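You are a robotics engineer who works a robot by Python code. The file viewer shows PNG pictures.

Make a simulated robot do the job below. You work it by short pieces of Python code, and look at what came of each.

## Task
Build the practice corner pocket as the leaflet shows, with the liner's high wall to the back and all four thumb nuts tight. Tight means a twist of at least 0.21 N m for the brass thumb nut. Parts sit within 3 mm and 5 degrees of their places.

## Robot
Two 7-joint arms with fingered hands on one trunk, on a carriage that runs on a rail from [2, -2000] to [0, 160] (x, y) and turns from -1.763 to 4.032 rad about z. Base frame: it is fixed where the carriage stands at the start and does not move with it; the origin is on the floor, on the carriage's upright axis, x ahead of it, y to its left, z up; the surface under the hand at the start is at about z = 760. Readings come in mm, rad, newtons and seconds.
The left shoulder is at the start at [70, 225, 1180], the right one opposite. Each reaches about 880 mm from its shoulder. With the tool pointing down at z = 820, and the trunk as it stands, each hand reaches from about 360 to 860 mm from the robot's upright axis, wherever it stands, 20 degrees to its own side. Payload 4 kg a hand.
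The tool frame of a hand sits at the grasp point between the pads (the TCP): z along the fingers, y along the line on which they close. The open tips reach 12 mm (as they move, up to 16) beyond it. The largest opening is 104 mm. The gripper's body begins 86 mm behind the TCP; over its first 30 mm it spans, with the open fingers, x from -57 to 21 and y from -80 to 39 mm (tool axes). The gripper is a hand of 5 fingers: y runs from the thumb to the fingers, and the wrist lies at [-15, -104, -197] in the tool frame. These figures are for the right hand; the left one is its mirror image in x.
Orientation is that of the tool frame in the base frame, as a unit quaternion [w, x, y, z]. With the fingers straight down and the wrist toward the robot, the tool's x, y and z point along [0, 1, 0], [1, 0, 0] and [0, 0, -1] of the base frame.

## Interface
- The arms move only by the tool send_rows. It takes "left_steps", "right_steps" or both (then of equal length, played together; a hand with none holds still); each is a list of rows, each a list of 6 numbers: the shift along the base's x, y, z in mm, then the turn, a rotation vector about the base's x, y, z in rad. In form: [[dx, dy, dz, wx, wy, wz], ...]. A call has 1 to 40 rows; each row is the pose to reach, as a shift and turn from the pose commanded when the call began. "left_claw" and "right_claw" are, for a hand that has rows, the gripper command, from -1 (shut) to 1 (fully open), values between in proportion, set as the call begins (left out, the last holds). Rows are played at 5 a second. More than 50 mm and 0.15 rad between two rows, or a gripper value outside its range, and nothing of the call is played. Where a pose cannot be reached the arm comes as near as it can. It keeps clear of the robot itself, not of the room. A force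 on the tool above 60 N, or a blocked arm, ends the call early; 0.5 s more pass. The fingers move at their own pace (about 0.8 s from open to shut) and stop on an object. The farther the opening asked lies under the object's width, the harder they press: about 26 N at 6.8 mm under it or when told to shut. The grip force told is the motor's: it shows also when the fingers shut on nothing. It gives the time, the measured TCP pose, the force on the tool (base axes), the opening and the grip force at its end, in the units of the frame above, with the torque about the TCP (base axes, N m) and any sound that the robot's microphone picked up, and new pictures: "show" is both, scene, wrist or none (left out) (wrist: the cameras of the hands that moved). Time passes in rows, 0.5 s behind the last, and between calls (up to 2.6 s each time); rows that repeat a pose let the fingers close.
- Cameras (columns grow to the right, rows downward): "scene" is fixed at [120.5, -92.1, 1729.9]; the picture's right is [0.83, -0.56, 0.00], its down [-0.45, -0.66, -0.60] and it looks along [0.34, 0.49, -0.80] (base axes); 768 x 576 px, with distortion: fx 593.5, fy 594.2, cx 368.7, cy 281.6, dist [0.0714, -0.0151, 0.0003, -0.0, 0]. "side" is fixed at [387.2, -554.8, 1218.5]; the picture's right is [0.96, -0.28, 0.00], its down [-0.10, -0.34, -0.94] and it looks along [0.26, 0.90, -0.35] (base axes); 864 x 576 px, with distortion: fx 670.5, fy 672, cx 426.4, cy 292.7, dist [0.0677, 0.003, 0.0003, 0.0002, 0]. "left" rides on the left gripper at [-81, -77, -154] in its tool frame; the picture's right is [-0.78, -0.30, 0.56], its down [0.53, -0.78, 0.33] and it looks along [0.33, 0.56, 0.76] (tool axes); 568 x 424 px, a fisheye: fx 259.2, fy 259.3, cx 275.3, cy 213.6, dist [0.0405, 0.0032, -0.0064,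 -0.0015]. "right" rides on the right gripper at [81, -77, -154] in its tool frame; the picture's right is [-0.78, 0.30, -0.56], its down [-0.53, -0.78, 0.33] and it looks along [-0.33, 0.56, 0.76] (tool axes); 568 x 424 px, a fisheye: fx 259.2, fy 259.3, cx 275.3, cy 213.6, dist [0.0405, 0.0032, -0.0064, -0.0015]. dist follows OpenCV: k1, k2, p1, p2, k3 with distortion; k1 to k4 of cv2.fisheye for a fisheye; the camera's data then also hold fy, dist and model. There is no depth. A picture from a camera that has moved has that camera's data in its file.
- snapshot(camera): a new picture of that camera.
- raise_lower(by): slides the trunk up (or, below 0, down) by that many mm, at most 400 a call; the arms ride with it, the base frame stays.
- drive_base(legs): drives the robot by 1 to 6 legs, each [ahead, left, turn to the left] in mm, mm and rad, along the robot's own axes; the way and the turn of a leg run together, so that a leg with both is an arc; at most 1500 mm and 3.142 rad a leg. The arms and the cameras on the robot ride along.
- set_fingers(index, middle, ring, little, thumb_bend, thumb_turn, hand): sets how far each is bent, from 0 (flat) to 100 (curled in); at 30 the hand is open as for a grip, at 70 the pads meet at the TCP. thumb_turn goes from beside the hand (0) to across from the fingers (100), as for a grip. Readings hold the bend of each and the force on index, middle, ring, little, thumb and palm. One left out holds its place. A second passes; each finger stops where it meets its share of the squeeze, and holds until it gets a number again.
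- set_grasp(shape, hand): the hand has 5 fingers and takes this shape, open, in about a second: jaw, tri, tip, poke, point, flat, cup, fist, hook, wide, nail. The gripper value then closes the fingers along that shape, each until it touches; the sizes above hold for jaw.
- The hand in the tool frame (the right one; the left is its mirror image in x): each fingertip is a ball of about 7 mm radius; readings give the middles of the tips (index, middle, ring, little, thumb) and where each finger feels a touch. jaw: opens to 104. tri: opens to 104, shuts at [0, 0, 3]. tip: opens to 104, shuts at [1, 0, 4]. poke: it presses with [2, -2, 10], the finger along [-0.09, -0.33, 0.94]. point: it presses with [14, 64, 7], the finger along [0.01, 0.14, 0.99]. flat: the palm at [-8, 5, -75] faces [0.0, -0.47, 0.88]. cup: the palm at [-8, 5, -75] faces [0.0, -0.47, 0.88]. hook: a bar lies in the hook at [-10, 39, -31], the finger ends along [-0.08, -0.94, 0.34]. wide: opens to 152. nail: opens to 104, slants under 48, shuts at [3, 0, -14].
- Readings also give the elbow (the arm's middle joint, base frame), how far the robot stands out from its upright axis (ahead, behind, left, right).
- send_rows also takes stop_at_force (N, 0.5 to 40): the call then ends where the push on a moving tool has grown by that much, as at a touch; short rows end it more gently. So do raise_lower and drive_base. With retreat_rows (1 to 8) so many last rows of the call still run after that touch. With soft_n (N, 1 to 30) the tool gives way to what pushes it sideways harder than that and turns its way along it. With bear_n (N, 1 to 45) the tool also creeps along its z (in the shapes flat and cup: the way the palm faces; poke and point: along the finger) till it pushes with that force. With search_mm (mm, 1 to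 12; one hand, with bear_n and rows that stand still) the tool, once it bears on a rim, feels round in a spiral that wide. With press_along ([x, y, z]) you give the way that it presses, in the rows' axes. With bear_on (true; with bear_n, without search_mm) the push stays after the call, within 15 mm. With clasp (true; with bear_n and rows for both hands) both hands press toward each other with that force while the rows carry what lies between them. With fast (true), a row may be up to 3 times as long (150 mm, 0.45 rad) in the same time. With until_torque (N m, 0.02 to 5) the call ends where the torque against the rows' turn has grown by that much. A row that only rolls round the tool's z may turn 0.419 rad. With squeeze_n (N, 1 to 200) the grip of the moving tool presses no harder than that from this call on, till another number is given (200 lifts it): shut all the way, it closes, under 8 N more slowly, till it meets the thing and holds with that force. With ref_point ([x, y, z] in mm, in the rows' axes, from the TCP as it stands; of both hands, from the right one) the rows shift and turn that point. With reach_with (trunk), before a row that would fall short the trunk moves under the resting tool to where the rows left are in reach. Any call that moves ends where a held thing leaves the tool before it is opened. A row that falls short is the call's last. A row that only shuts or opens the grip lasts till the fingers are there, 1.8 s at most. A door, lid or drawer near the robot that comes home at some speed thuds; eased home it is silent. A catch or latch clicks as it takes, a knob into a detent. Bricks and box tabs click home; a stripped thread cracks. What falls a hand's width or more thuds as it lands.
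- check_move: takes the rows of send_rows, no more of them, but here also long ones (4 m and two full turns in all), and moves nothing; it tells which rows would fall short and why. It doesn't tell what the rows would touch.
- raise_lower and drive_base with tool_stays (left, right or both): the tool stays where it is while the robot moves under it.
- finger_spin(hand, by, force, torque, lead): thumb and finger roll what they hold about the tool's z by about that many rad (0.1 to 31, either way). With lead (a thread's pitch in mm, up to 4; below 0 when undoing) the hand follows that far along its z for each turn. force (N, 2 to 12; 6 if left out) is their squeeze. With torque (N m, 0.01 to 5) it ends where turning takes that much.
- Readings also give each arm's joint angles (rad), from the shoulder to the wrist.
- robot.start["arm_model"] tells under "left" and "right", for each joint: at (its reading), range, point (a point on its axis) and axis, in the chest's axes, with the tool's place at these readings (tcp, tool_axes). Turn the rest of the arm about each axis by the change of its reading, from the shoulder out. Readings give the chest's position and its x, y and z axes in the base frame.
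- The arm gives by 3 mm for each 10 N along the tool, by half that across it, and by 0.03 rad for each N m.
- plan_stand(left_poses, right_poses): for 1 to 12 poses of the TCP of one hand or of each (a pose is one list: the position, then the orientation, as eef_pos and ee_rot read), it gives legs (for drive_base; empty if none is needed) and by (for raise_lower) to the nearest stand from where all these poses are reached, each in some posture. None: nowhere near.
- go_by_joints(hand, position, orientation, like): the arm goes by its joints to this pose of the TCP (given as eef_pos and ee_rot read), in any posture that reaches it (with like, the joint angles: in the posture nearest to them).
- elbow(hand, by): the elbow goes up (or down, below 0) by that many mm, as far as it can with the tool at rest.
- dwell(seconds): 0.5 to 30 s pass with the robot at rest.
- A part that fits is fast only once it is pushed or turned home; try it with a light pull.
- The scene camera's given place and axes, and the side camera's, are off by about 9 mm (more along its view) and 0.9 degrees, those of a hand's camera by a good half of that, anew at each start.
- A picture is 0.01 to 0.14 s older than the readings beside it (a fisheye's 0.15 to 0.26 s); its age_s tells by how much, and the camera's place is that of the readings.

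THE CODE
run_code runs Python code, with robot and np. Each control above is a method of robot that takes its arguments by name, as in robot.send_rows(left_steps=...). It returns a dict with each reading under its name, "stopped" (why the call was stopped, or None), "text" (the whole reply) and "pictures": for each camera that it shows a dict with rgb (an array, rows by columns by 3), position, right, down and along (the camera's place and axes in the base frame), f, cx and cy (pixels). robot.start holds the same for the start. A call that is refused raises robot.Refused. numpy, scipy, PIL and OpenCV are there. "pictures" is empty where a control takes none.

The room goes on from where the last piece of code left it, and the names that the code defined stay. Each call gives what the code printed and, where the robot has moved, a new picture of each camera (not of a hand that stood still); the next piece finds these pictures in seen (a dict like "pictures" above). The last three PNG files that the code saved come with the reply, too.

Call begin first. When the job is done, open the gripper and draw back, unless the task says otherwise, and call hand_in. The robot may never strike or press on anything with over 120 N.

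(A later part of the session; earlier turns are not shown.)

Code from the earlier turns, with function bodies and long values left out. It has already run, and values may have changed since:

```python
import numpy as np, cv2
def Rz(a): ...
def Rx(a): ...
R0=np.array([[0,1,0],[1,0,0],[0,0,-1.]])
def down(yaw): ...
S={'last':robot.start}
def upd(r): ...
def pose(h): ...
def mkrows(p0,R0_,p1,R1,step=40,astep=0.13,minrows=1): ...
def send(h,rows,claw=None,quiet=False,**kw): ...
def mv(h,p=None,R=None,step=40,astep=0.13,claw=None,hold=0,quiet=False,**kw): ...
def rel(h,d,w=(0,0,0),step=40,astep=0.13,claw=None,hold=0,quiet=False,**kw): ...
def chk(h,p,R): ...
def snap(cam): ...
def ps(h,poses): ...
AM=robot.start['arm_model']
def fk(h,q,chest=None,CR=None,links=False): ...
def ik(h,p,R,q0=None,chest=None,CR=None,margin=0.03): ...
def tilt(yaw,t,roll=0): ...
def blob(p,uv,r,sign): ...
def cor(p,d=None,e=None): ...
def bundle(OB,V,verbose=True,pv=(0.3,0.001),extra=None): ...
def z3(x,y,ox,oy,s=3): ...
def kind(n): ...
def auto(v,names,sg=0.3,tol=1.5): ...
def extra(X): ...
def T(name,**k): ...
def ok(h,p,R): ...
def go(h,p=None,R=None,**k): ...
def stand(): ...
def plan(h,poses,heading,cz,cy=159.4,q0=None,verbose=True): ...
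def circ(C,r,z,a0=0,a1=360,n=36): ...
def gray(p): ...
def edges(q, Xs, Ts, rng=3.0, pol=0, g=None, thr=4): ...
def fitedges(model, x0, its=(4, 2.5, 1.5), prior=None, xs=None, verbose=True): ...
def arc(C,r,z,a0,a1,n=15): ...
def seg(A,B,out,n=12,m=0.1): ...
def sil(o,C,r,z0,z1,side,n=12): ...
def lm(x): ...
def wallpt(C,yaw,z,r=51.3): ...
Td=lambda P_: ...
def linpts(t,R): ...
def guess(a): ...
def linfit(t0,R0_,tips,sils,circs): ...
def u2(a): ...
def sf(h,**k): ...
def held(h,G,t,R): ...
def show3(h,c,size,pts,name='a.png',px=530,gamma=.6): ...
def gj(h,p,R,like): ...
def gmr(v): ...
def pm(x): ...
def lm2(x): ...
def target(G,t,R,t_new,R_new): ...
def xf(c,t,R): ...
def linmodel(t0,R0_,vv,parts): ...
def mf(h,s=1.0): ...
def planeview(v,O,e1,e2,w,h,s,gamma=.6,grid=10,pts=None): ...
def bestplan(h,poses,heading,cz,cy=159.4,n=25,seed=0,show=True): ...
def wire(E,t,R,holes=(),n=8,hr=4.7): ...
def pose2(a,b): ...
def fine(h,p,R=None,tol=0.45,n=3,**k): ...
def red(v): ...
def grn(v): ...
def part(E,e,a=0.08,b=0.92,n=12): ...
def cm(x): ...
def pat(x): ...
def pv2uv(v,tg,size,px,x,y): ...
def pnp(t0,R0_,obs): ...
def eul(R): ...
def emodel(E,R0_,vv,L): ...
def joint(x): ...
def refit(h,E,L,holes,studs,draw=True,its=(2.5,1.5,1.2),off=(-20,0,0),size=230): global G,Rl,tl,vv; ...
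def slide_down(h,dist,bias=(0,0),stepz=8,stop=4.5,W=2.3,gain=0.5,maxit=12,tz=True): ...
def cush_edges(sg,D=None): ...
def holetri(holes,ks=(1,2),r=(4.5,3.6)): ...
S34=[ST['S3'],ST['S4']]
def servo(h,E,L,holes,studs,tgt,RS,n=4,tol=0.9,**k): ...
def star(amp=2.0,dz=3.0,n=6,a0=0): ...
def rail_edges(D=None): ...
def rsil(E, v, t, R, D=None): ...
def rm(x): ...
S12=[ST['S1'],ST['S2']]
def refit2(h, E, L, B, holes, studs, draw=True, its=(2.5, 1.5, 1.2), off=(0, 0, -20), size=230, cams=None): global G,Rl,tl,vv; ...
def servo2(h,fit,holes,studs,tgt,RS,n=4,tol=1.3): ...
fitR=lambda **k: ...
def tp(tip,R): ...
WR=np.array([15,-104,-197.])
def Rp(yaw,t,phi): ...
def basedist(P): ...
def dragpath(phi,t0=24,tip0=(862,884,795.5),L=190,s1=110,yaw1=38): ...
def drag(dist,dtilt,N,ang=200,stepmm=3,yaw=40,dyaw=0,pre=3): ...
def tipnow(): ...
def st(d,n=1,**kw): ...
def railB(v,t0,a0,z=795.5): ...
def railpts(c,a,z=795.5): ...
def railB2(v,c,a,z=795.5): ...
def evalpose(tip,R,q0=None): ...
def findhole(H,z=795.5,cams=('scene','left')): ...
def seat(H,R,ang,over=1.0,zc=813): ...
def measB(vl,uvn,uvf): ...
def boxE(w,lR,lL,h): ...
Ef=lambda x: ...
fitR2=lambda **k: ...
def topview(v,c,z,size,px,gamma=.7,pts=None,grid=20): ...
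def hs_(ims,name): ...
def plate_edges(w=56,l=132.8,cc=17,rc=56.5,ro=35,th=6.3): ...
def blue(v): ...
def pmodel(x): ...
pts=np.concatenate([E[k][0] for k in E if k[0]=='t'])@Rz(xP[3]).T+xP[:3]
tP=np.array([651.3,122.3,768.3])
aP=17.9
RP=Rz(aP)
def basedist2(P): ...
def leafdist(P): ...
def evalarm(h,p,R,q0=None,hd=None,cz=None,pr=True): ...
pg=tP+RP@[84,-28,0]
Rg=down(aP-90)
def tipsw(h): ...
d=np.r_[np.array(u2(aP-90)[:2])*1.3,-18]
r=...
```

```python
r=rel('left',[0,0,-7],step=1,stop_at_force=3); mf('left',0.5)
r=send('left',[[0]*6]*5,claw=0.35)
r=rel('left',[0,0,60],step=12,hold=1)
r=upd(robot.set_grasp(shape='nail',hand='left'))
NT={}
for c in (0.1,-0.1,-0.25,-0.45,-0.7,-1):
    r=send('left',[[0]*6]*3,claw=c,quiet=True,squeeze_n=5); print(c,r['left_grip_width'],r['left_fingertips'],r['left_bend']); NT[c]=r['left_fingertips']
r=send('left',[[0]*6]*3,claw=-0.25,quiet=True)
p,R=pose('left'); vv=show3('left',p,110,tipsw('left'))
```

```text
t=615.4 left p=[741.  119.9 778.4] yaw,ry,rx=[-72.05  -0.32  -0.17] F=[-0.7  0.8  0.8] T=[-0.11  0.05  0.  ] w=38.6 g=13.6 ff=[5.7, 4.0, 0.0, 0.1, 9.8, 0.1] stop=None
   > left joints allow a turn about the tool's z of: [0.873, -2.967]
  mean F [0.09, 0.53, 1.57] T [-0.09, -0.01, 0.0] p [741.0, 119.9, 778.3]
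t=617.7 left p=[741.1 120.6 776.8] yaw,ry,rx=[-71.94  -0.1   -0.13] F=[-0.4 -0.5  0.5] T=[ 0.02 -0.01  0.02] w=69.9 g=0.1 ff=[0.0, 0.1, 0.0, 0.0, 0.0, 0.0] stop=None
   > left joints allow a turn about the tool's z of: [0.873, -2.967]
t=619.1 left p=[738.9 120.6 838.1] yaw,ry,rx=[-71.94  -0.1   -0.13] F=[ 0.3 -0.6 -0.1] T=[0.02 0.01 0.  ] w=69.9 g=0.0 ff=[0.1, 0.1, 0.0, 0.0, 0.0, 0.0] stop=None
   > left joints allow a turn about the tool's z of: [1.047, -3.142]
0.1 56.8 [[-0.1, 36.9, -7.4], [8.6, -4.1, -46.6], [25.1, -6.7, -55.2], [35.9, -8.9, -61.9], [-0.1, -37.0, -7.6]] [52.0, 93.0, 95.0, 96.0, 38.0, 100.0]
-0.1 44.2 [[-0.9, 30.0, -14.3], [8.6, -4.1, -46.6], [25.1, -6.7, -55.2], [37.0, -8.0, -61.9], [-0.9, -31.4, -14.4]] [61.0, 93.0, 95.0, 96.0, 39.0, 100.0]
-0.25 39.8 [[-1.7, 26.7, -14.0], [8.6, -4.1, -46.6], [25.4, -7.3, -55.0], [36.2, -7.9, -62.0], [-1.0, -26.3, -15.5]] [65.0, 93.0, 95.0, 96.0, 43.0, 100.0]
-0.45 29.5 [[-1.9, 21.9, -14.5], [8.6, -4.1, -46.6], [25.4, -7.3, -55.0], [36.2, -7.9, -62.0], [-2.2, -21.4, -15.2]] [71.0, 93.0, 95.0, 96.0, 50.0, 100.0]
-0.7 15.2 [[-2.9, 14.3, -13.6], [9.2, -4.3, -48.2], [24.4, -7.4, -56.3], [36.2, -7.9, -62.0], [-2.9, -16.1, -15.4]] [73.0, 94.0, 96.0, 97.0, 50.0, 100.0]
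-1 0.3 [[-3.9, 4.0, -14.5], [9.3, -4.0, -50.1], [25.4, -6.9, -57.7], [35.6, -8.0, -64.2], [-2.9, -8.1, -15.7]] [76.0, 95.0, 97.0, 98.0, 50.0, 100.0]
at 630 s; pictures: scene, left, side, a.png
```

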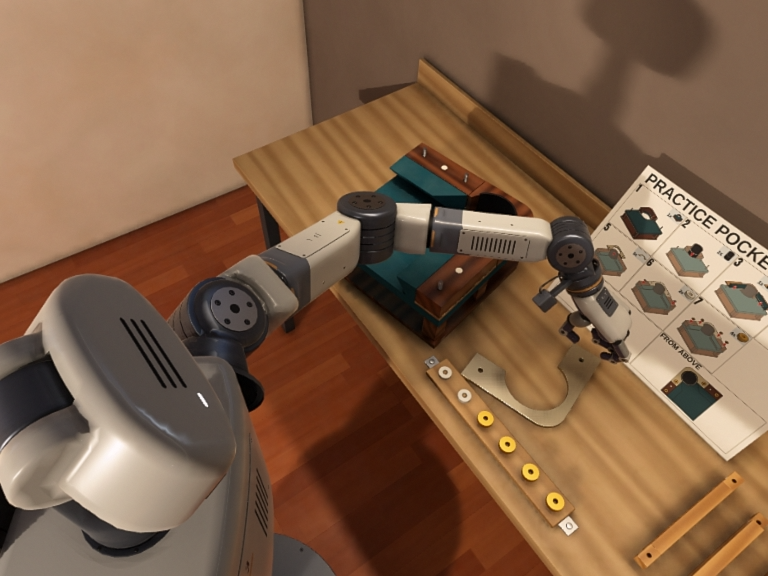

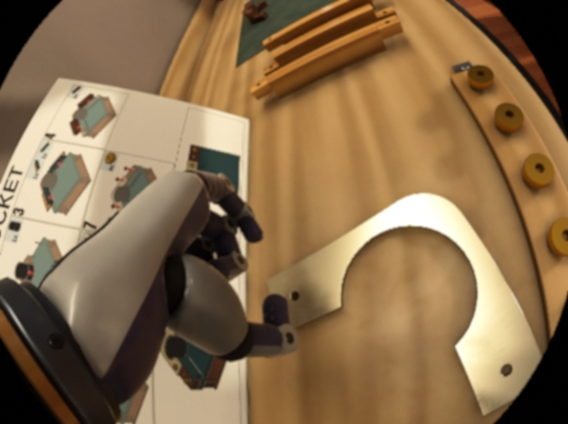

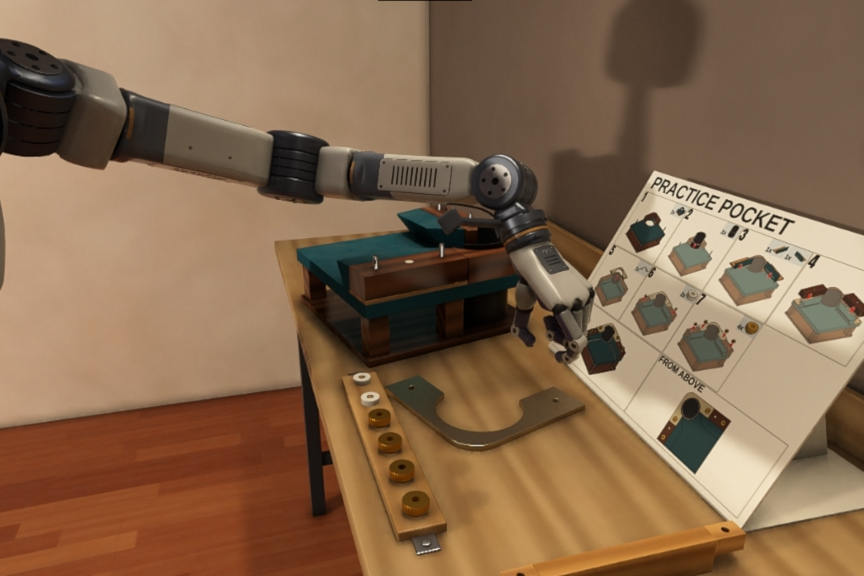

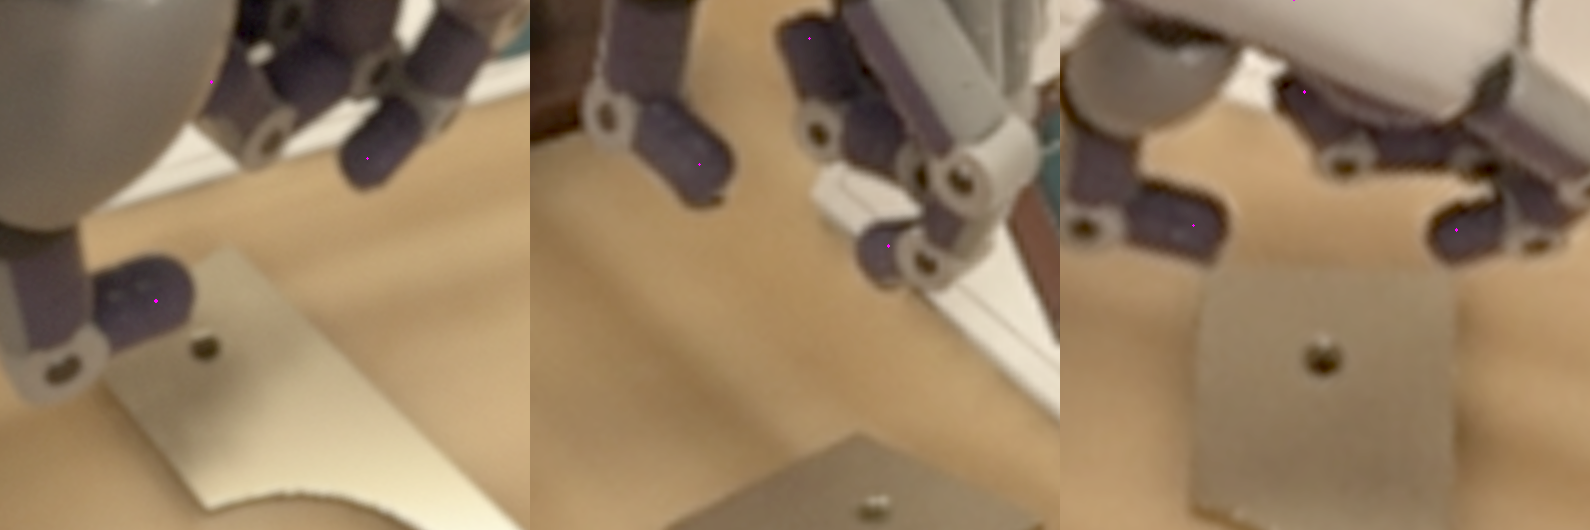

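```python
LC=np.array([-33.9,-33.9,0]); pc=tP+RP@LC; yawc=aP-135
aF=np.degrees(np.arctan2(*(S12[1]-S34[0])[1::-1]))+45; RF=Rz(aF); HP=np.array([[108.1,-27.6,0],[-27.6,108.1,0]]); SS=np.array([S12[1],S34[0]])
tF=SS.mean(0)-RF@HP.mean(0); tF[2]=909; pf=tF+RF@LC; print(pc,yawc,aF,tF,pf,np.linalg.norm(SS[0]-SS[1]),'cutout centre',tF+RF@[15.9,15.9,0])
for hd_ in (-0.57,-0.8,-1.0):
    print(hd_); q=None
    for p,y in ((np.r_[pc[:2],766],yawc),(np.r_[pc[:2],960],yawc),(np.r_[720,230,960],yawc+42),(np.r_[pf[:2],960],aF-135),(np.r_[pf[:2],905],aF-135)):
        q=evalarm('left',p,down(y),q,hd=hd_,cz=1170)[0]
```

```text
[629.46  79.62 768.3 ] -117.1 102.37106047736081 [781.25 410.46 909.  ] [821.62 384.61 909.  ] 191.7161015134443 cutout centre [762.31 422.58 909.  ]
-0.57
left err 0.0 0.000 q [ 0.84  0.77 -0.94  1.19  1.71 -1.25 -1.33] elbow [ 469.  393. 1009.] wrist [690. 166. 963.] fore 81 cam [592. 185. 920.] 122 leaf 201
left err 0.0 0.000 q [ 1.11  0.87 -0.87  1.4   1.78 -1.52 -1.03] elbow [ 494.  407. 1080.] wrist [ 690.  166. 1157.] fore 178 cam [ 592.  185. 1114.] 242 leaf 287
left err 0.0 0.000 q [ 0.99  1.23 -0.82  1.41  1.75 -1.21 -0.69] elbow [ 447.  515. 1111.] wrist [ 708.  335. 1157.] fore 226 cam [ 622.  284. 1114.] 207 leaf 271
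left err 0.0 0.000 q [ 1.    1.31 -0.83  1.13  1.54 -1.05 -0.29] elbow [ 433.  535. 1127.] wrist [ 742.  454. 1157.] fore 247 cam [ 713.  358. 1114.] 197 leaf 241
left err 0.0 0.000 q [ 0.89  1.3  -0.85  1.1   1.58 -0.92 -0.32] elbow [ 432.  534. 1114.] wrist [ 742.  454. 1102.] fore 197 cam [ 713.  358. 1059.] 143 leaf 217
-0.8
left err 0.0 0.000 q [ 0.59  1.14 -0.84  1.39  1.89 -1.09 -1.33] elbow [ 495.  406. 1048.] wrist [690. 166. 963.] fore 98 cam [592. 185. 920.] 122 leaf 201
left err 0.0 0.000 q [ 0.86  1.28 -0.72  1.59  1.94 -1.39 -1.04] elbow [ 506.  424. 1110.] wrist [ 690.  166. 1157.] fore 204 cam [ 592.  185. 1114.] 242 leaf 287
left err 0.0 0.000 q [ 0.81  1.71 -0.95  1.54  2.14 -0.95 -0.84] elbow [ 444.  512. 1199.] wrist [ 708.  335. 1157.] fore 240 cam [ 622.  284. 1114.] 207 leaf 271
left err 0.0 0.000 q [ 0.72  1.77 -1.    1.22  2.07 -0.76 -0.43] elbow [ 433.  519. 1216.] wrist [ 742.  454. 1157.] fore 251 cam [ 713.  358. 1114.] 197 leaf 241
left err 0.0 0.000 q [ 0.7   1.72 -1.11  1.2   2.15 -0.64 -0.51] elbow [ 443.  513. 1202.] wrist [ 742.  454. 1102.] fore 197 cam [ 713.  358. 1059.] 143 leaf 217
-1.0
left err 0.0 0.000 q [ 0.52  1.5  -1.1   1.5   2.34 -0.82 -1.56] elbow [ 527.  380. 1137.] wrist [690. 166. 963.] fore 141 cam [592. 185. 920.] 122 leaf 201
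left err 0.0 0.000 q [ 0.65  1.75 -0.83  1.7   2.32 -1.11 -1.26] elbow [ 502.  418. 1215.] wrist [ 690.  166. 1157.] fore 271 cam [ 592.  185. 1114.] 242 leaf 287
left err 0.0 0.000 q [ 0.78  2.04 -1.25  1.58  2.56 -0.8  -1.15] elbow [ 440.  468. 1273.] wrist [ 708.  335. 1157.] fore 240 cam [ 622.  284. 1114.] 207 leaf 271
left err 0.0 0.000 q [ 0.69  2.04 -1.39  1.22  2.68 -0.62 -0.82] elbow [ 445.  461. 1277.] wrist [ 742.  454. 1157.] fore 251 cam [ 713.  358. 1114.] 197 leaf 241
left err 0.0 0.000 q [ 0.77  1.96 -1.53  1.19  2.74 -0.54 -0.91] elbow [ 457.  460. 1249.] wrist [ 742.  454. 1102.] fore 197 cam [ 713.  358. 1059.] 143 leaf 217
at 630 s; pictures: none, as the robot has not moved
```

```python
r=upd(robot.raise_lower(by=30))
r=go('left',np.r_[pc[:2],815],down(yawc),step=20,astep=.08,hold=3,stop_at_force=5); print(r['left_elbow'],r['left_joint angles'],r['left_fingertips'])
VP=[cor(snap(k)) for k in ('scene','side','left')]
hs_([topview(v,(672,140),768.3,290,530,pts=pts,grid=0) for v in VP],'a.png')
```

```text
t=636.6 left p=[629.   78.8 813.7] yaw,ry,rx=[-117.29    0.08    0.33] F=[0.1 0.7 0. ] T=[-0.02  0.01 -0.02] w=39.9 g=0.1 ff=[0.0, 0.0, 0.0, 0.0, 0.0, 0.0] stop=None
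   > left joints allow a turn about the tool's z of: [1.92, -3.84]
[474.8, 401.3, 1033.9] [0.904, 0.817, -0.953, 1.274, 1.73, -1.285, -1.253] [[-0.5, 27.1, -13.9], [8.5, -4.3, -47.2], [25.2, -6.9, -56.4], [35.4, -8.3, -61.7], [-1.4, -26.9, -14.6]]
at 637 s; pictures: scene, right, left, side, a.png
```

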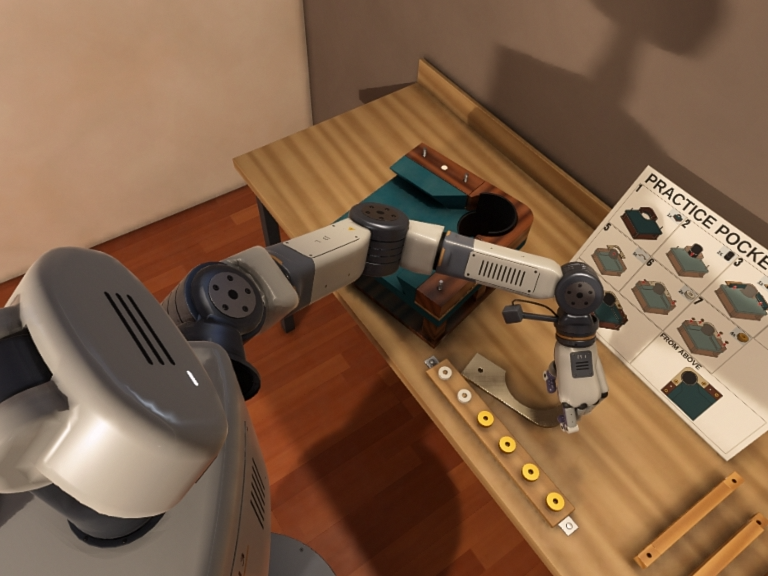

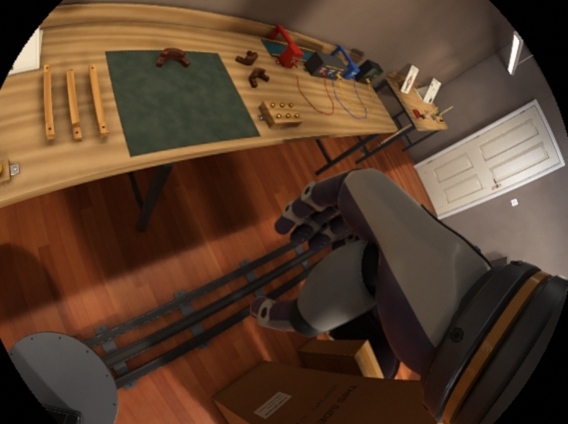

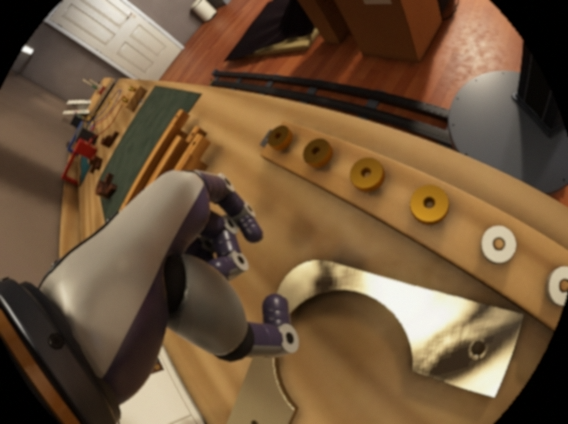

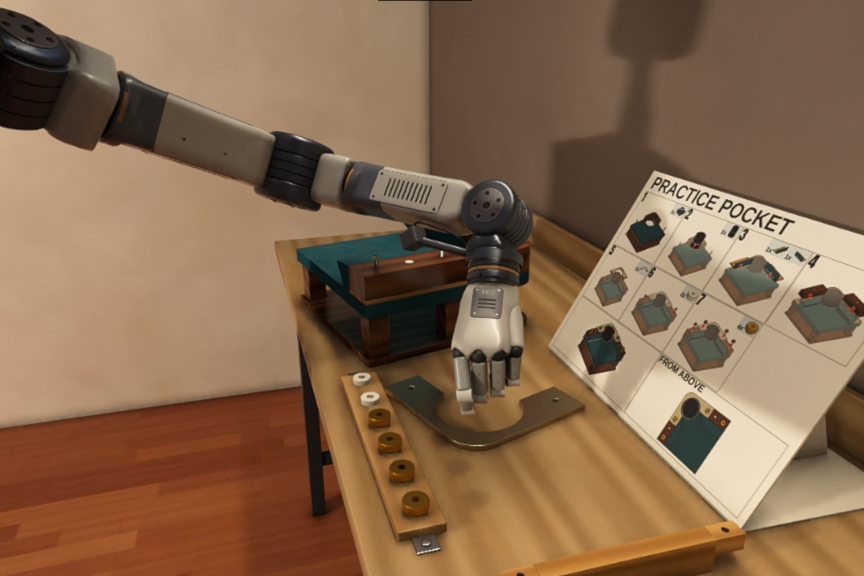

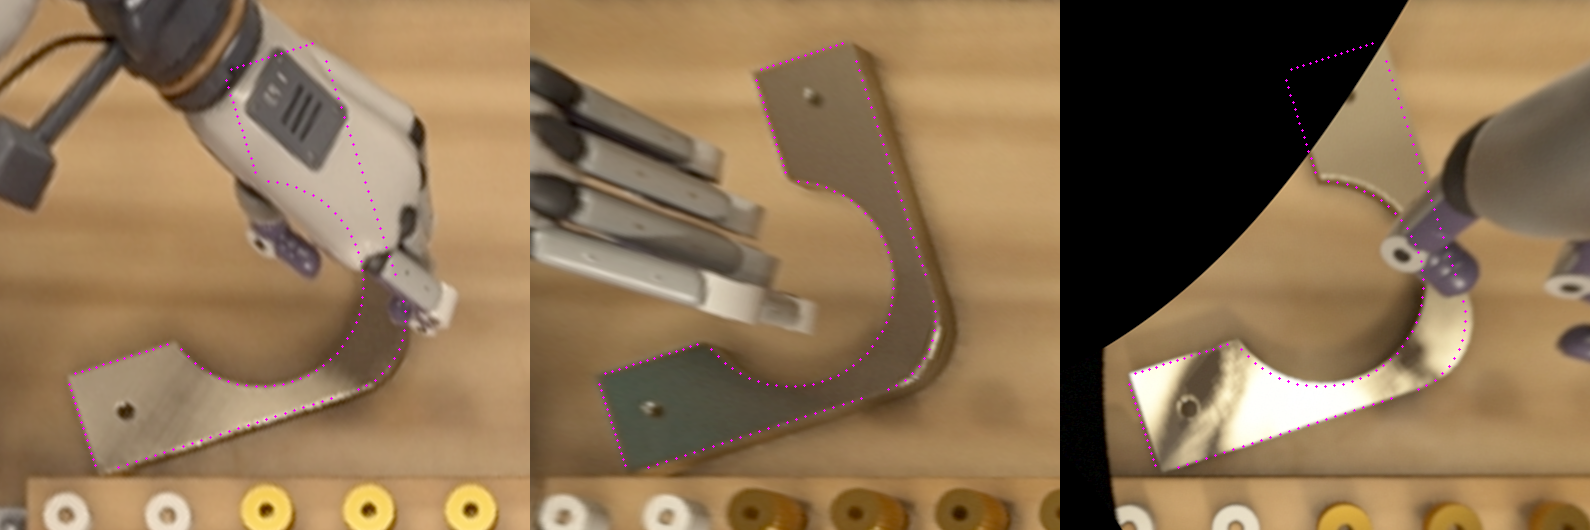

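```python
Rg=down(yawc); tg=pc+Rg[:,0]*1.5
r=go('left',np.r_[tg[:2],772],Rg,step=8,hold=3,stop_at_force=3,claw=-0.2); print((tipsw('left')[[0,4]]-tP)@RP)
p,R=pose('left')
r=rel('left',np.r_[tg[:2]-p[:2],-21],step=1.5,stop_at_force=2.5); print(r.get('left_touch'),(tipsw('left')[[0,4]]-tP)@RP)
mf('left',0.5)
vv=show3('left',pc,100,tipsw('left')[[0,4]])
```

```text
t=639.1 left p=[630.5  79.6 771.7] yaw,ry,rx=[-117.18    0.17   -0.28] F=[ 0.1 -0.5  0.7] T=[0.01 0.01 0.03] w=41.0 g=0.0 ff=[0.0, 0.1, 0.0, 0.0, 0.1, 0.0] stop=None
   > left joints allow a turn about the tool's z of: [1.745, -2.967]
[[-52.94 -53.31  17.12]
 [-14.69 -13.35  18.89]]
t=642.9 left p=[631.9  78.3 754.2] yaw,ry,rx=[-117.18    0.03   -0.36] F=[ 0.3 -0.3  1.1] T=[-0.02  0.   -0.02] w=41.1 g=0.1 ff=[0.8, 0.0, 0.0, 0.1, 0.0, 0.1] stop=stopped in row 15 (left hand): the force on the tool changed by as much as was asked; the commanded pose now lies on the row's line, as far along as the tool got
   > left joints allow a turn about the tool's z of: [1.745, -4.014]
   > stopped in row 15 (left hand): the force on the tool changed by as much as was asked; the commanded pose now lies on the row's line, as far along as the tool got
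[[-4.8, 24.4, -6.0], None, None, None, None] [[-51.61 -54.76  -0.11]
 [-13.72 -15.01   1.33]]
  mean F [0.23, 0.43, 1.03] T [-0.04, 0.0, 0.0] p [631.8, 77.4, 753.9]
at 643 s; pictures: scene, left, side, a.png
```

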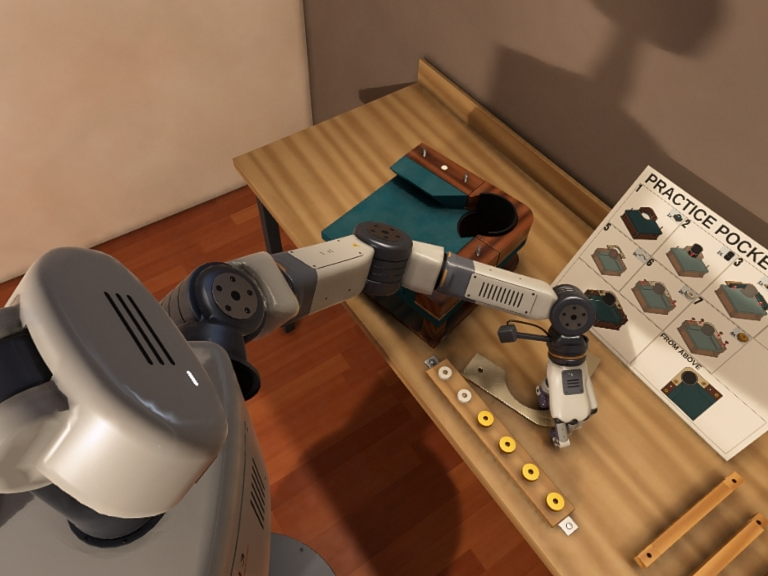

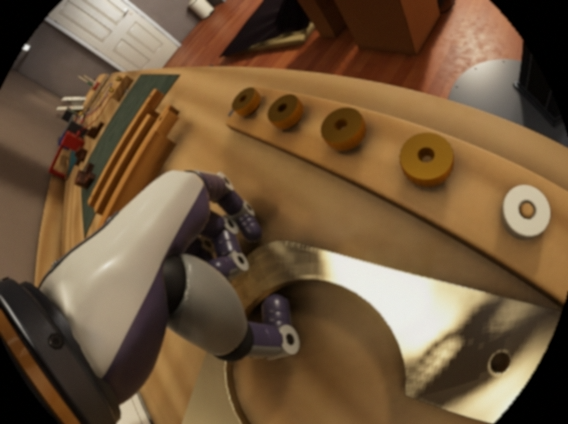

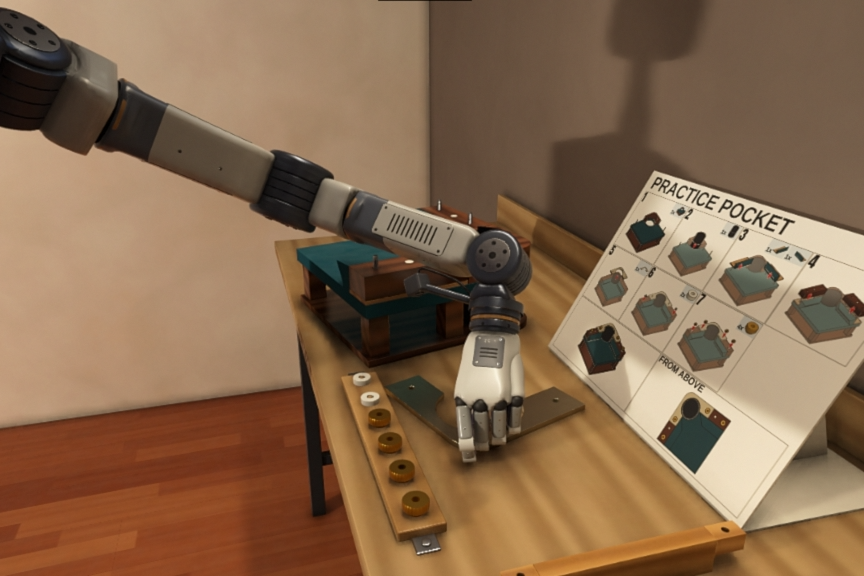

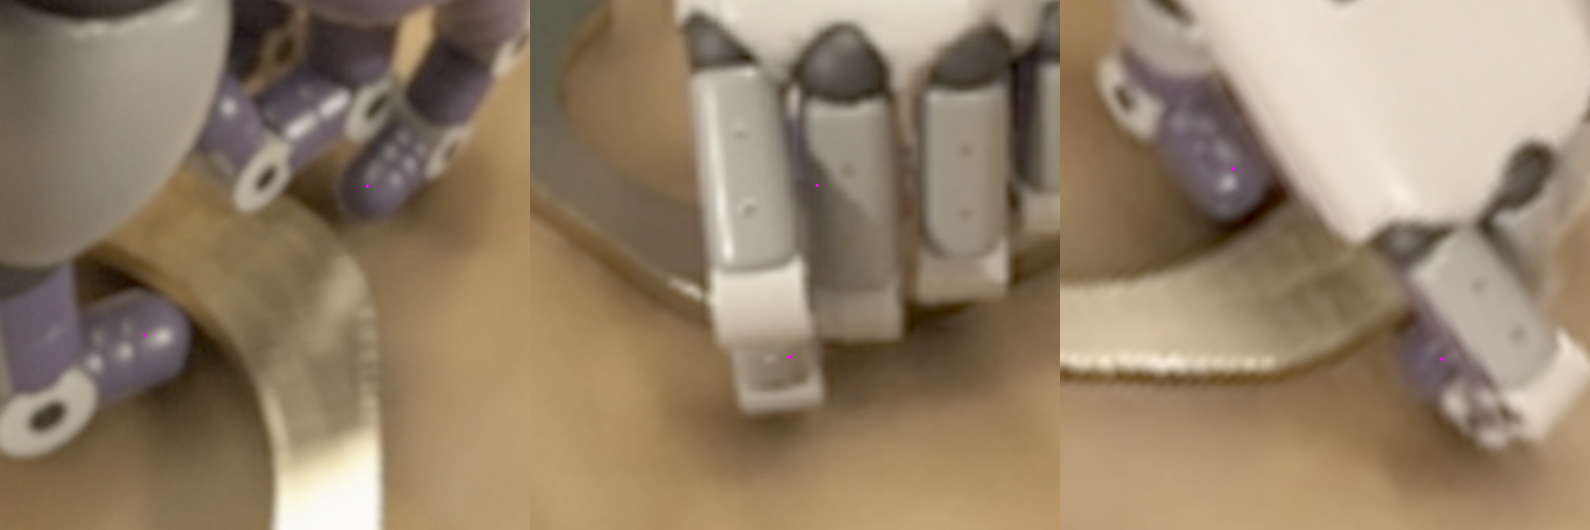

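```python
def info(h='left'):
    r=S['last']; print('   tips',r[h+'_fingertips'][0],r[h+'_fingertips'][4],'touch',[t for t in r.get(h+'_touch',[]) if t])
r=send('left',[[0]*6]*3,bear_n=4); info()
r=send('left',[[0]*6]*8,claw=-1,squeeze_n=5,bear_n=4); info()
r=send('left',[[0]*6]*5,claw=-1,squeeze_n=12,bear_n=4); info()
vv=show3('left',pc,100,None,name='b.png')
for k in range(3):
    r=rel('left',[0,0,3],step=1.5,hold=1,quiet=True); mf('left',0.6); print('   w',S['last']['left_grip_width'],S['last']['left_finger forces']); info()
vv=show3('left',tP+RP@[15,15,0],270,None)
```

```text
t=644.3 left p=[631.5  77.3 752.9] yaw,ry,rx=[-117.29   -0.17   -0.2 ] F=[ 0.6 -0.9  2.6] T=[-0.06  0.03 -0.01] w=41.6 g=0.1 ff=[2.7, 0.1, 0.0, 0.0, 0.1, 0.0] stop=None
   > left joints allow a turn about the tool's z of: [1.745, -3.142]
   tips [-0.7, 28.4, -13.6] [-2.0, -27.7, -15.4] touch [[-5.1, 24.0, -7.4]]
t=646.9 left p=[631.7  79.6 752.1] yaw,ry,rx=[-117.07    0.2    -0.17] F=[-0.1  0.3  5. ] T=[0.03 0.03 0.04] w=27.5 g=4.5 ff=[7.6, 0.0, 0.1, 0.1, 6.9, 0.1] stop=None
   > left joints allow a turn about the tool's z of: [1.745, -3.142]
   tips [-1.6, 20.4, -14.5] [-1.7, -22.3, -15.4] touch [[-2.7, 15.8, -12.2], [-0.6, -16.8, -10.3]]
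t=648.1 left p=[632.   79.3 752.5] yaw,ry,rx=[-117.07    0.2    -0.17] F=[ 0.5 -0.2  4.4] T=[0.06 0.01 0.05] w=26.5 g=12.1 ff=[12.3, 0.0, 0.0, 0.1, 11.3, 0.0] stop=None
   > left joints allow a turn about the tool's z of: [1.745, -3.142]
   tips [-3.0, 19.7, -13.6] [-1.7, -22.3, -15.4] touch [[-2.6, 15.6, -11.7], [-0.1, -15.7, -8.9]]
  mean F [-0.26, -0.04, -1.33] T [-0.01, -0.02, -0.02] p [632.1, 77.3, 753.3]
   w 24.8 [5.7, 0.0, 0.0, 0.0, 5.9, 0.1]
   tips [-1.9, 19.6, -12.8] [-1.7, -22.3, -15.4] touch [[-2.1, 15.5, -12.9], [-1.1, -16.2, -10.3]]
  mean F [-0.01, -0.06, -1.17] T [-0.03, 0.02, -0.02] p [632.4, 79.0, 756.5]
   w 24.8 [5.7, 0.1, 0.1, 0.0, 5.6, 0.0]
   tips [-1.9, 19.6, -12.8] [-1.7, -22.3, -15.4] touch [[-2.1, 15.1, -12.6], [-2.2, -15.9, -11.3]]
  mean F [-0.21, -0.16, -1.21] T [0.01, 0.03, 0.0] p [631.8, 78.3, 760.7]
   w 24.4 [10.9, 0.1, 0.1, 0.0, 10.8, 0.0]
   tips [-3.0, 19.9, -13.0] [-2.0, -22.1, -14.8] touch [[-1.8, 14.7, -9.7], [-2.2, -15.8, -8.6]]
at 653 s; pictures: scene, left, side, b.png, a.png
```

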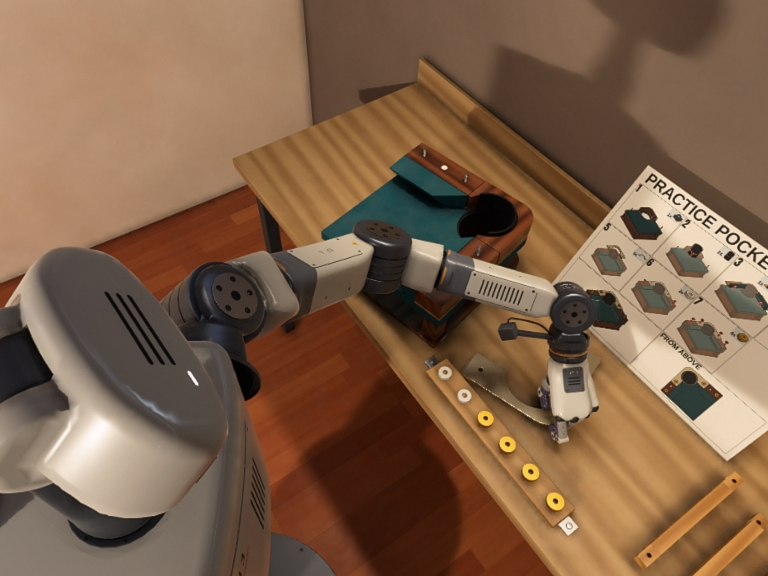

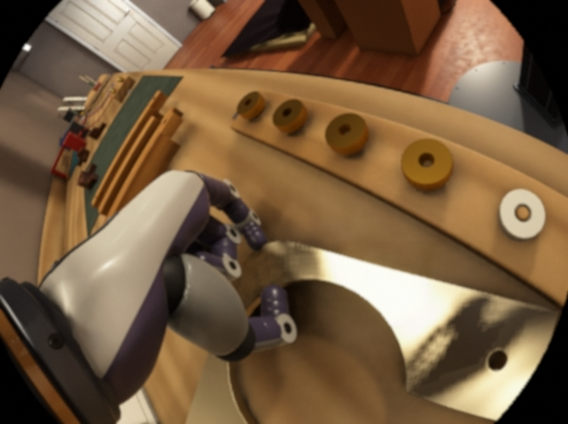

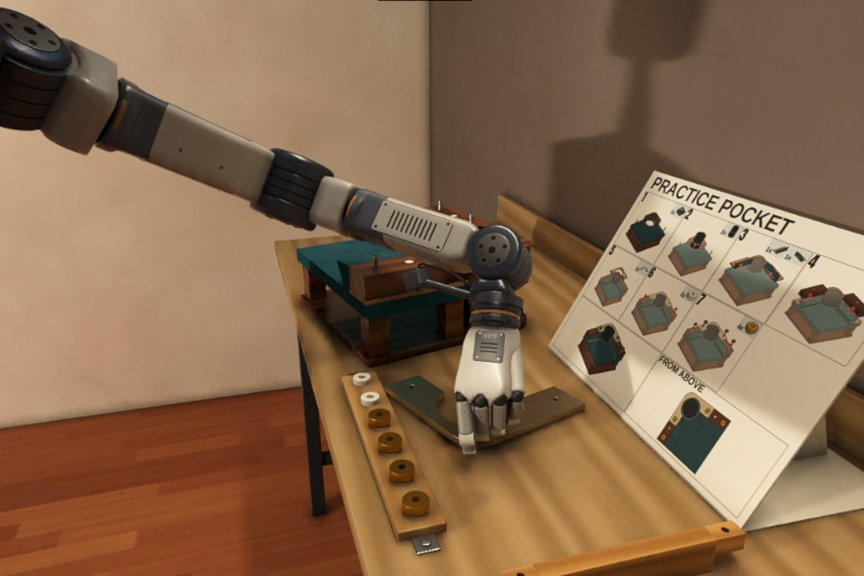

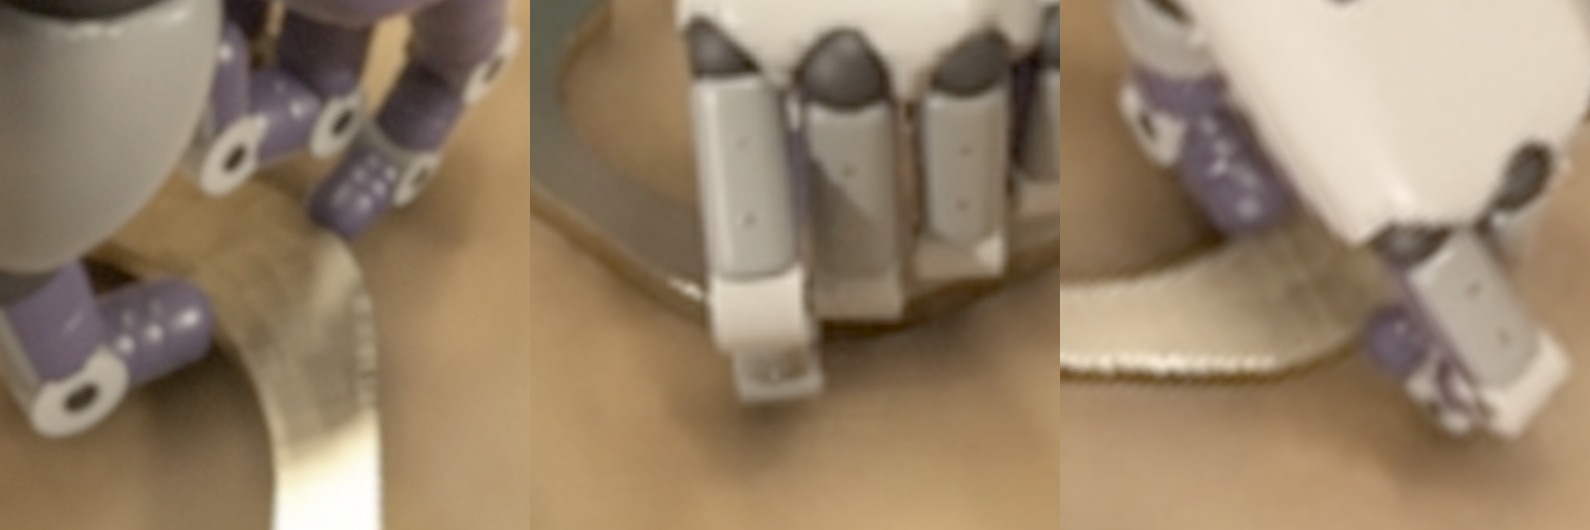

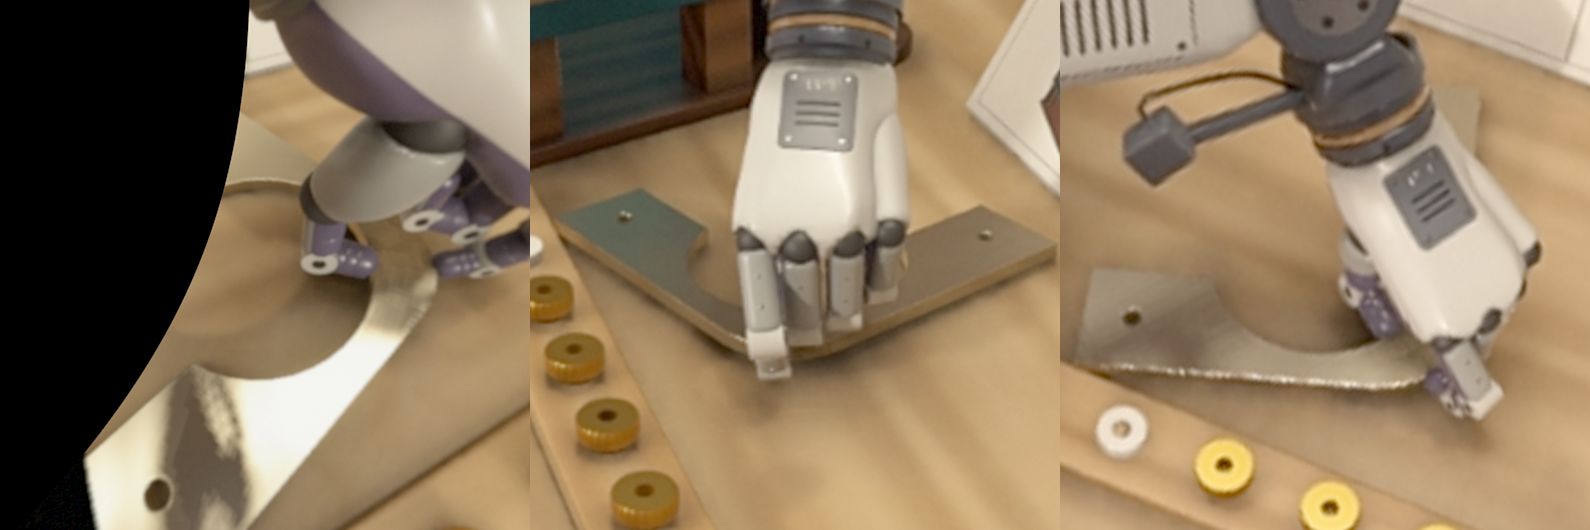

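```python
def mom():
    T=np.array(S['last']['left_ft_torque']); return (T@pose('left')[1]).round(3)
for k in range(4):
    r=rel('left',[0,0,3.5],step=1.2,hold=1,quiet=True); mf('left',0.8); print('   w',S['last']['left_grip_width'],S['last']['left_finger forces'],'T tool',mom()); info()
vv=show3('left',pc+[0,0,18],100,None)
```

```text
mean F [-0.6, 0.11, -1.37] T [-0.02, -0.02, 0.02] p [631.1, 77.6, 763.6]
   w 24.9 [11.8, 0.1, 0.0, 0.1, 11.8, 0.0] T tool [-0.01  0.03 -0.02]
   tips [-3.0, 19.7, -14.0] [-1.4, -22.5, -14.2] touch [[-2.5, 14.5, -9.5], [-1.5, -15.7, -9.3]]
  mean F [-0.01, 0.23, -1.65] T [-0.11, 0.04, 0.02] p [630.6, 78.5, 768.1]
   w 24.6 [11.5, 0.0, 0.1, 0.0, 11.8, 0.0] T tool [-0.12  0.01 -0.02]
   tips [-2.6, 19.0, -14.4] [-1.4, -22.5, -14.2] touch [[-1.7, 15.0, -9.9], [-1.9, -16.5, -9.3]]
  mean F [-0.25, 0.15, -1.66] T [-0.06, 0.03, 0.01] p [631.5, 78.8, 769.5]
   w 24.5 [10.1, 0.1, 0.0, 0.0, 10.5, 0.1] T tool [-0.07  0.   -0.01]
   tips [-1.1, 20.1, -13.1] [-1.4, -22.5, -14.2] touch [[-1.1, 15.1, -9.2], [-2.4, -16.4, -8.3]]
  mean F [-0.17, -0.06, -1.48] T [-0.08, 0.06, -0.01] p [631.8, 77.9, 773.5]
   w 24.5 [10.3, 0.1, 0.0, 0.0, 10.9, 0.0] T tool [-0.1  -0.02  0.01]
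   tips [-1.1, 20.1, -13.1] [-1.4, -22.5, -14.2] touch [[-0.6, 14.7, -8.2], [-2.0, -17.4, -6.4]]
at 660 s; pictures: scene, left, side, a.png
```

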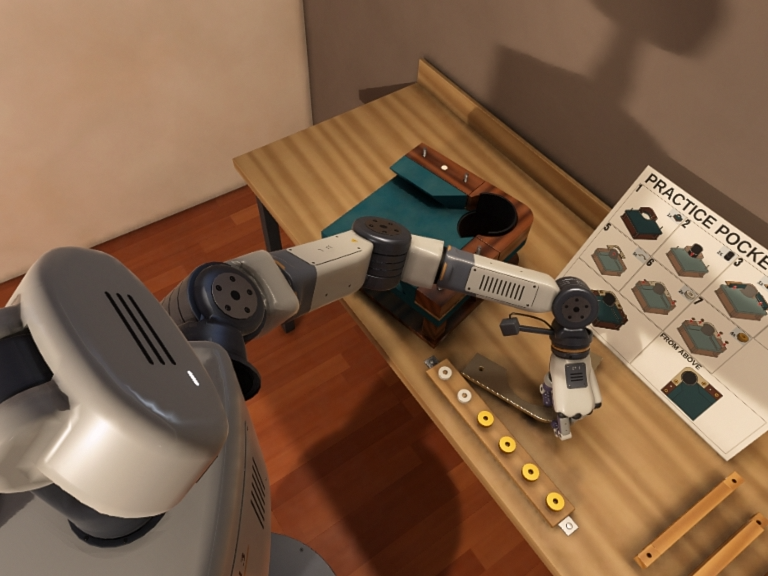

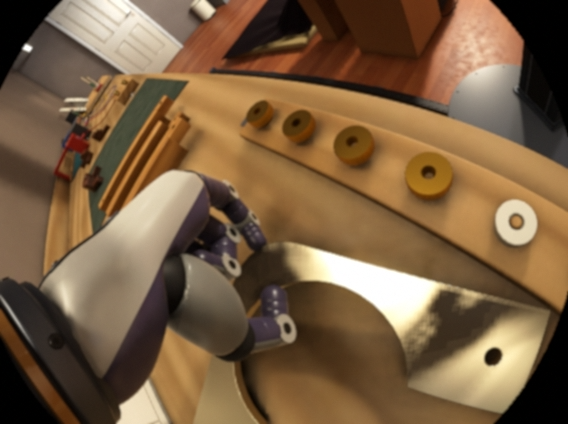

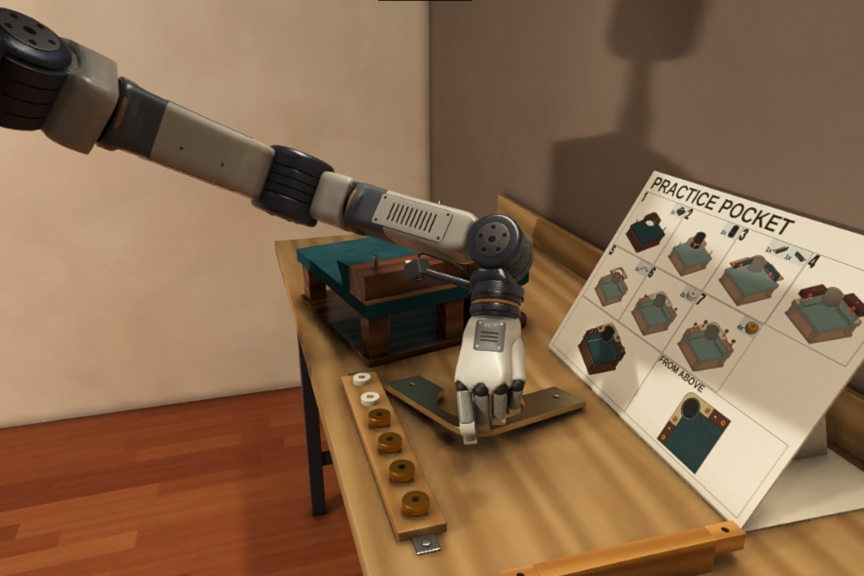

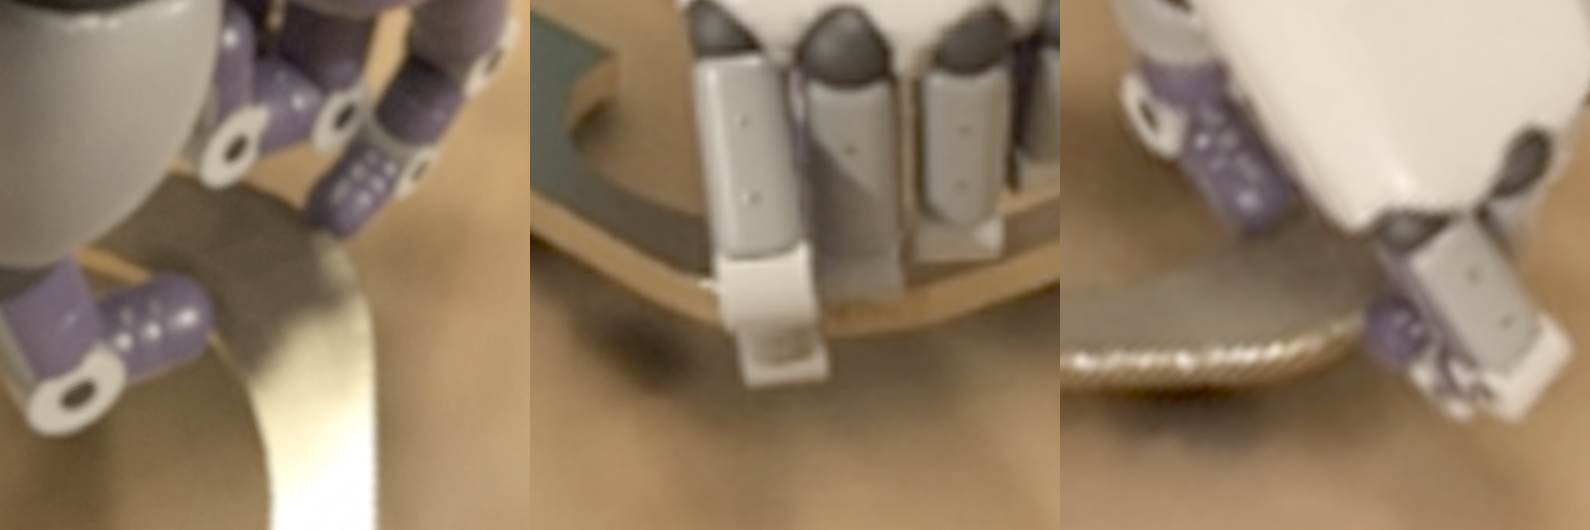

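```python
r=rel('left',[0,0,-21],step=1.5,stop_at_force=3.5); mf('left',0.5)
r=send('left',[[0]*6]*5,claw=-0.2)
r=rel('left',[0,0,25],step=6,quiet=True); r=rel('left',[0,0,140],step=30,hold=1)
def dualposes(t,a,sL=88,sR=112,rollR=16,rollL=0,zL=4,zR=4):
    R=Rz(a); 
    RL=Rz(a-90)@Rx(rollL)@R0; RR=Rz(a)@Rx(-rollR)@R0
    return (t+R@[sL,-27.8,zL],RL),(t+R@[-27.8,sR,zR],RR)
(pL,RL),(pR,RR)=dualposes(tF,aF); print('wrists',pL+RL@WR,pR+RR@(WR*[-1,1,1]))
qL0=np.array([1.3,1.0,-1.2,0.7,1.2,-0.9,0.5]); qR0=np.array(S['last']['right_joint angles']); print(qR0,AM['right']['range'])
for hd_ in (0.0,0.07,0.14):
    print('heading',hd_)
    evalarm('left',pL,RL,qL0,hd=hd_,cz=1110)
    o=bestplan('right',[(pR,RR),(pR+[-100,-20,0],RR)],hd_,1110,n=10,show=False); evalarm('right',pR,RR,o[0][0],hd=hd_,cz=1110)
```

```text
t=663.0 left p=[632.   77.5 755.9] yaw,ry,rx=[-117.18    0.08   -0.14] F=[ 0.6 -0.1  0.4] T=[ 0.07 -0.06  0.06] w=24.5 g=12.3 ff=[12.0, 0.0, 0.1, 0.0, 12.7, 0.0] stop=stopped in row 14 (left hand): the force on the tool changed by as much as was asked; the commanded pose now lies on the row's line, as far along as the tool got
   > left joints allow a turn about the tool's z of: [1.745, -4.014]
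   > stopped in row 14 (left hand): the force on the tool changed by as much as was asked; the commanded pose now lies on the row's line, as far along as the tool got
  mean F [-0.16, 0.76, 0.23] T [0.08, -0.05, 0.0] p [632.0, 77.5, 756.0]
t=665.4 left p=[632.   77.3 755.9] yaw,ry,rx=[-117.07   -0.03   -0.11] F=[0.  0.  0.6] T=[-0.02  0.03  0.04] w=42.1 g=0.0 ff=[0.0, 0.0, 0.0, 0.1, 0.0, 0.0] stop=None
   > left joints allow a turn about the tool's z of: [1.745, -4.014]
t=668.3 left p=[631.7  78.7 921.5] yaw,ry,rx=[-117.07   -0.03   -0.11] F=[-0.2 -0.2 -0.2] T=[-0.01  0.   -0.01] w=42.1 g=0.0 ff=[0.0, 0.0, 0.0, 0.0, 0.0, 0.0] stop=None
   > left joints allow a turn about the tool's z of: [1.92, -3.84]
wrists [ 684.75  494.74 1110.  ] [ 661.13  249.18 1106.5 ]
[ 2.27  1.33 -1.62  2.39  1.51 -1.75  1.33] [[-1.15192, 2.96706], [-0.40143, 2.56563], [-2.56563, 2.56563], [0.03491, 2.51327], [-2.86234, 2.86234], [-2.00713, 2.00713], [-3.00197, 3.00197]]
heading 0.0
left err 0.0 0.000 q [ 1.47  0.55 -1.32  0.79  1.07 -1.08  0.5 ] elbow [ 369.  546. 1086.] wrist [ 684.  495. 1110.] fore 206 cam [ 732.  407. 1067.] 162 leaf 210
right err 64.7 0.133 q [ 1.57 -0.37  2.54  0.06 -1.75 -1.25 -1.71] elbow [ 391.   47. 1093.] wrist [ 690.  163. 1091.] fore 248 cam [ 577.  258. 1039.] 141 leaf 258
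heading 0.07
left err 0.0 0.000 q [ 1.49  0.4  -1.32  0.64  1.1  -1.05  0.43] elbow [ 366.  525. 1091.] wrist [ 684.  495. 1110.] fore 206 cam [ 732.  407. 1067.] 162 leaf 210
right err 0.0 0.000 q [ 1.48 -0.23 -1.2   0.43  1.67 -1.15 -1.27] elbow [ 404.   58. 1088.] wrist [ 661.  249. 1107.] fore 215 cam [ 577.  258. 1039.] 141 leaf 291
heading 0.14
left err 0.0 0.000 q [ 1.52  0.21 -1.3   0.41  1.13 -1.    0.31] elbow [ 364.  490. 1098.] wrist [ 684.  495. 1110.] fore 206 cam [ 732.  407. 1067.] 162 leaf 210
right err 0.0 0.000 q [ 1.45 -0.05 -1.22  0.67  1.64 -1.13 -1.14] elbow [ 429.   30. 1076.] wrist [ 661.  249. 1107.] fore 215 cam [ 577.  258. 1039.] 141 leaf 291
at 668 s; pictures: scene, left, side
```

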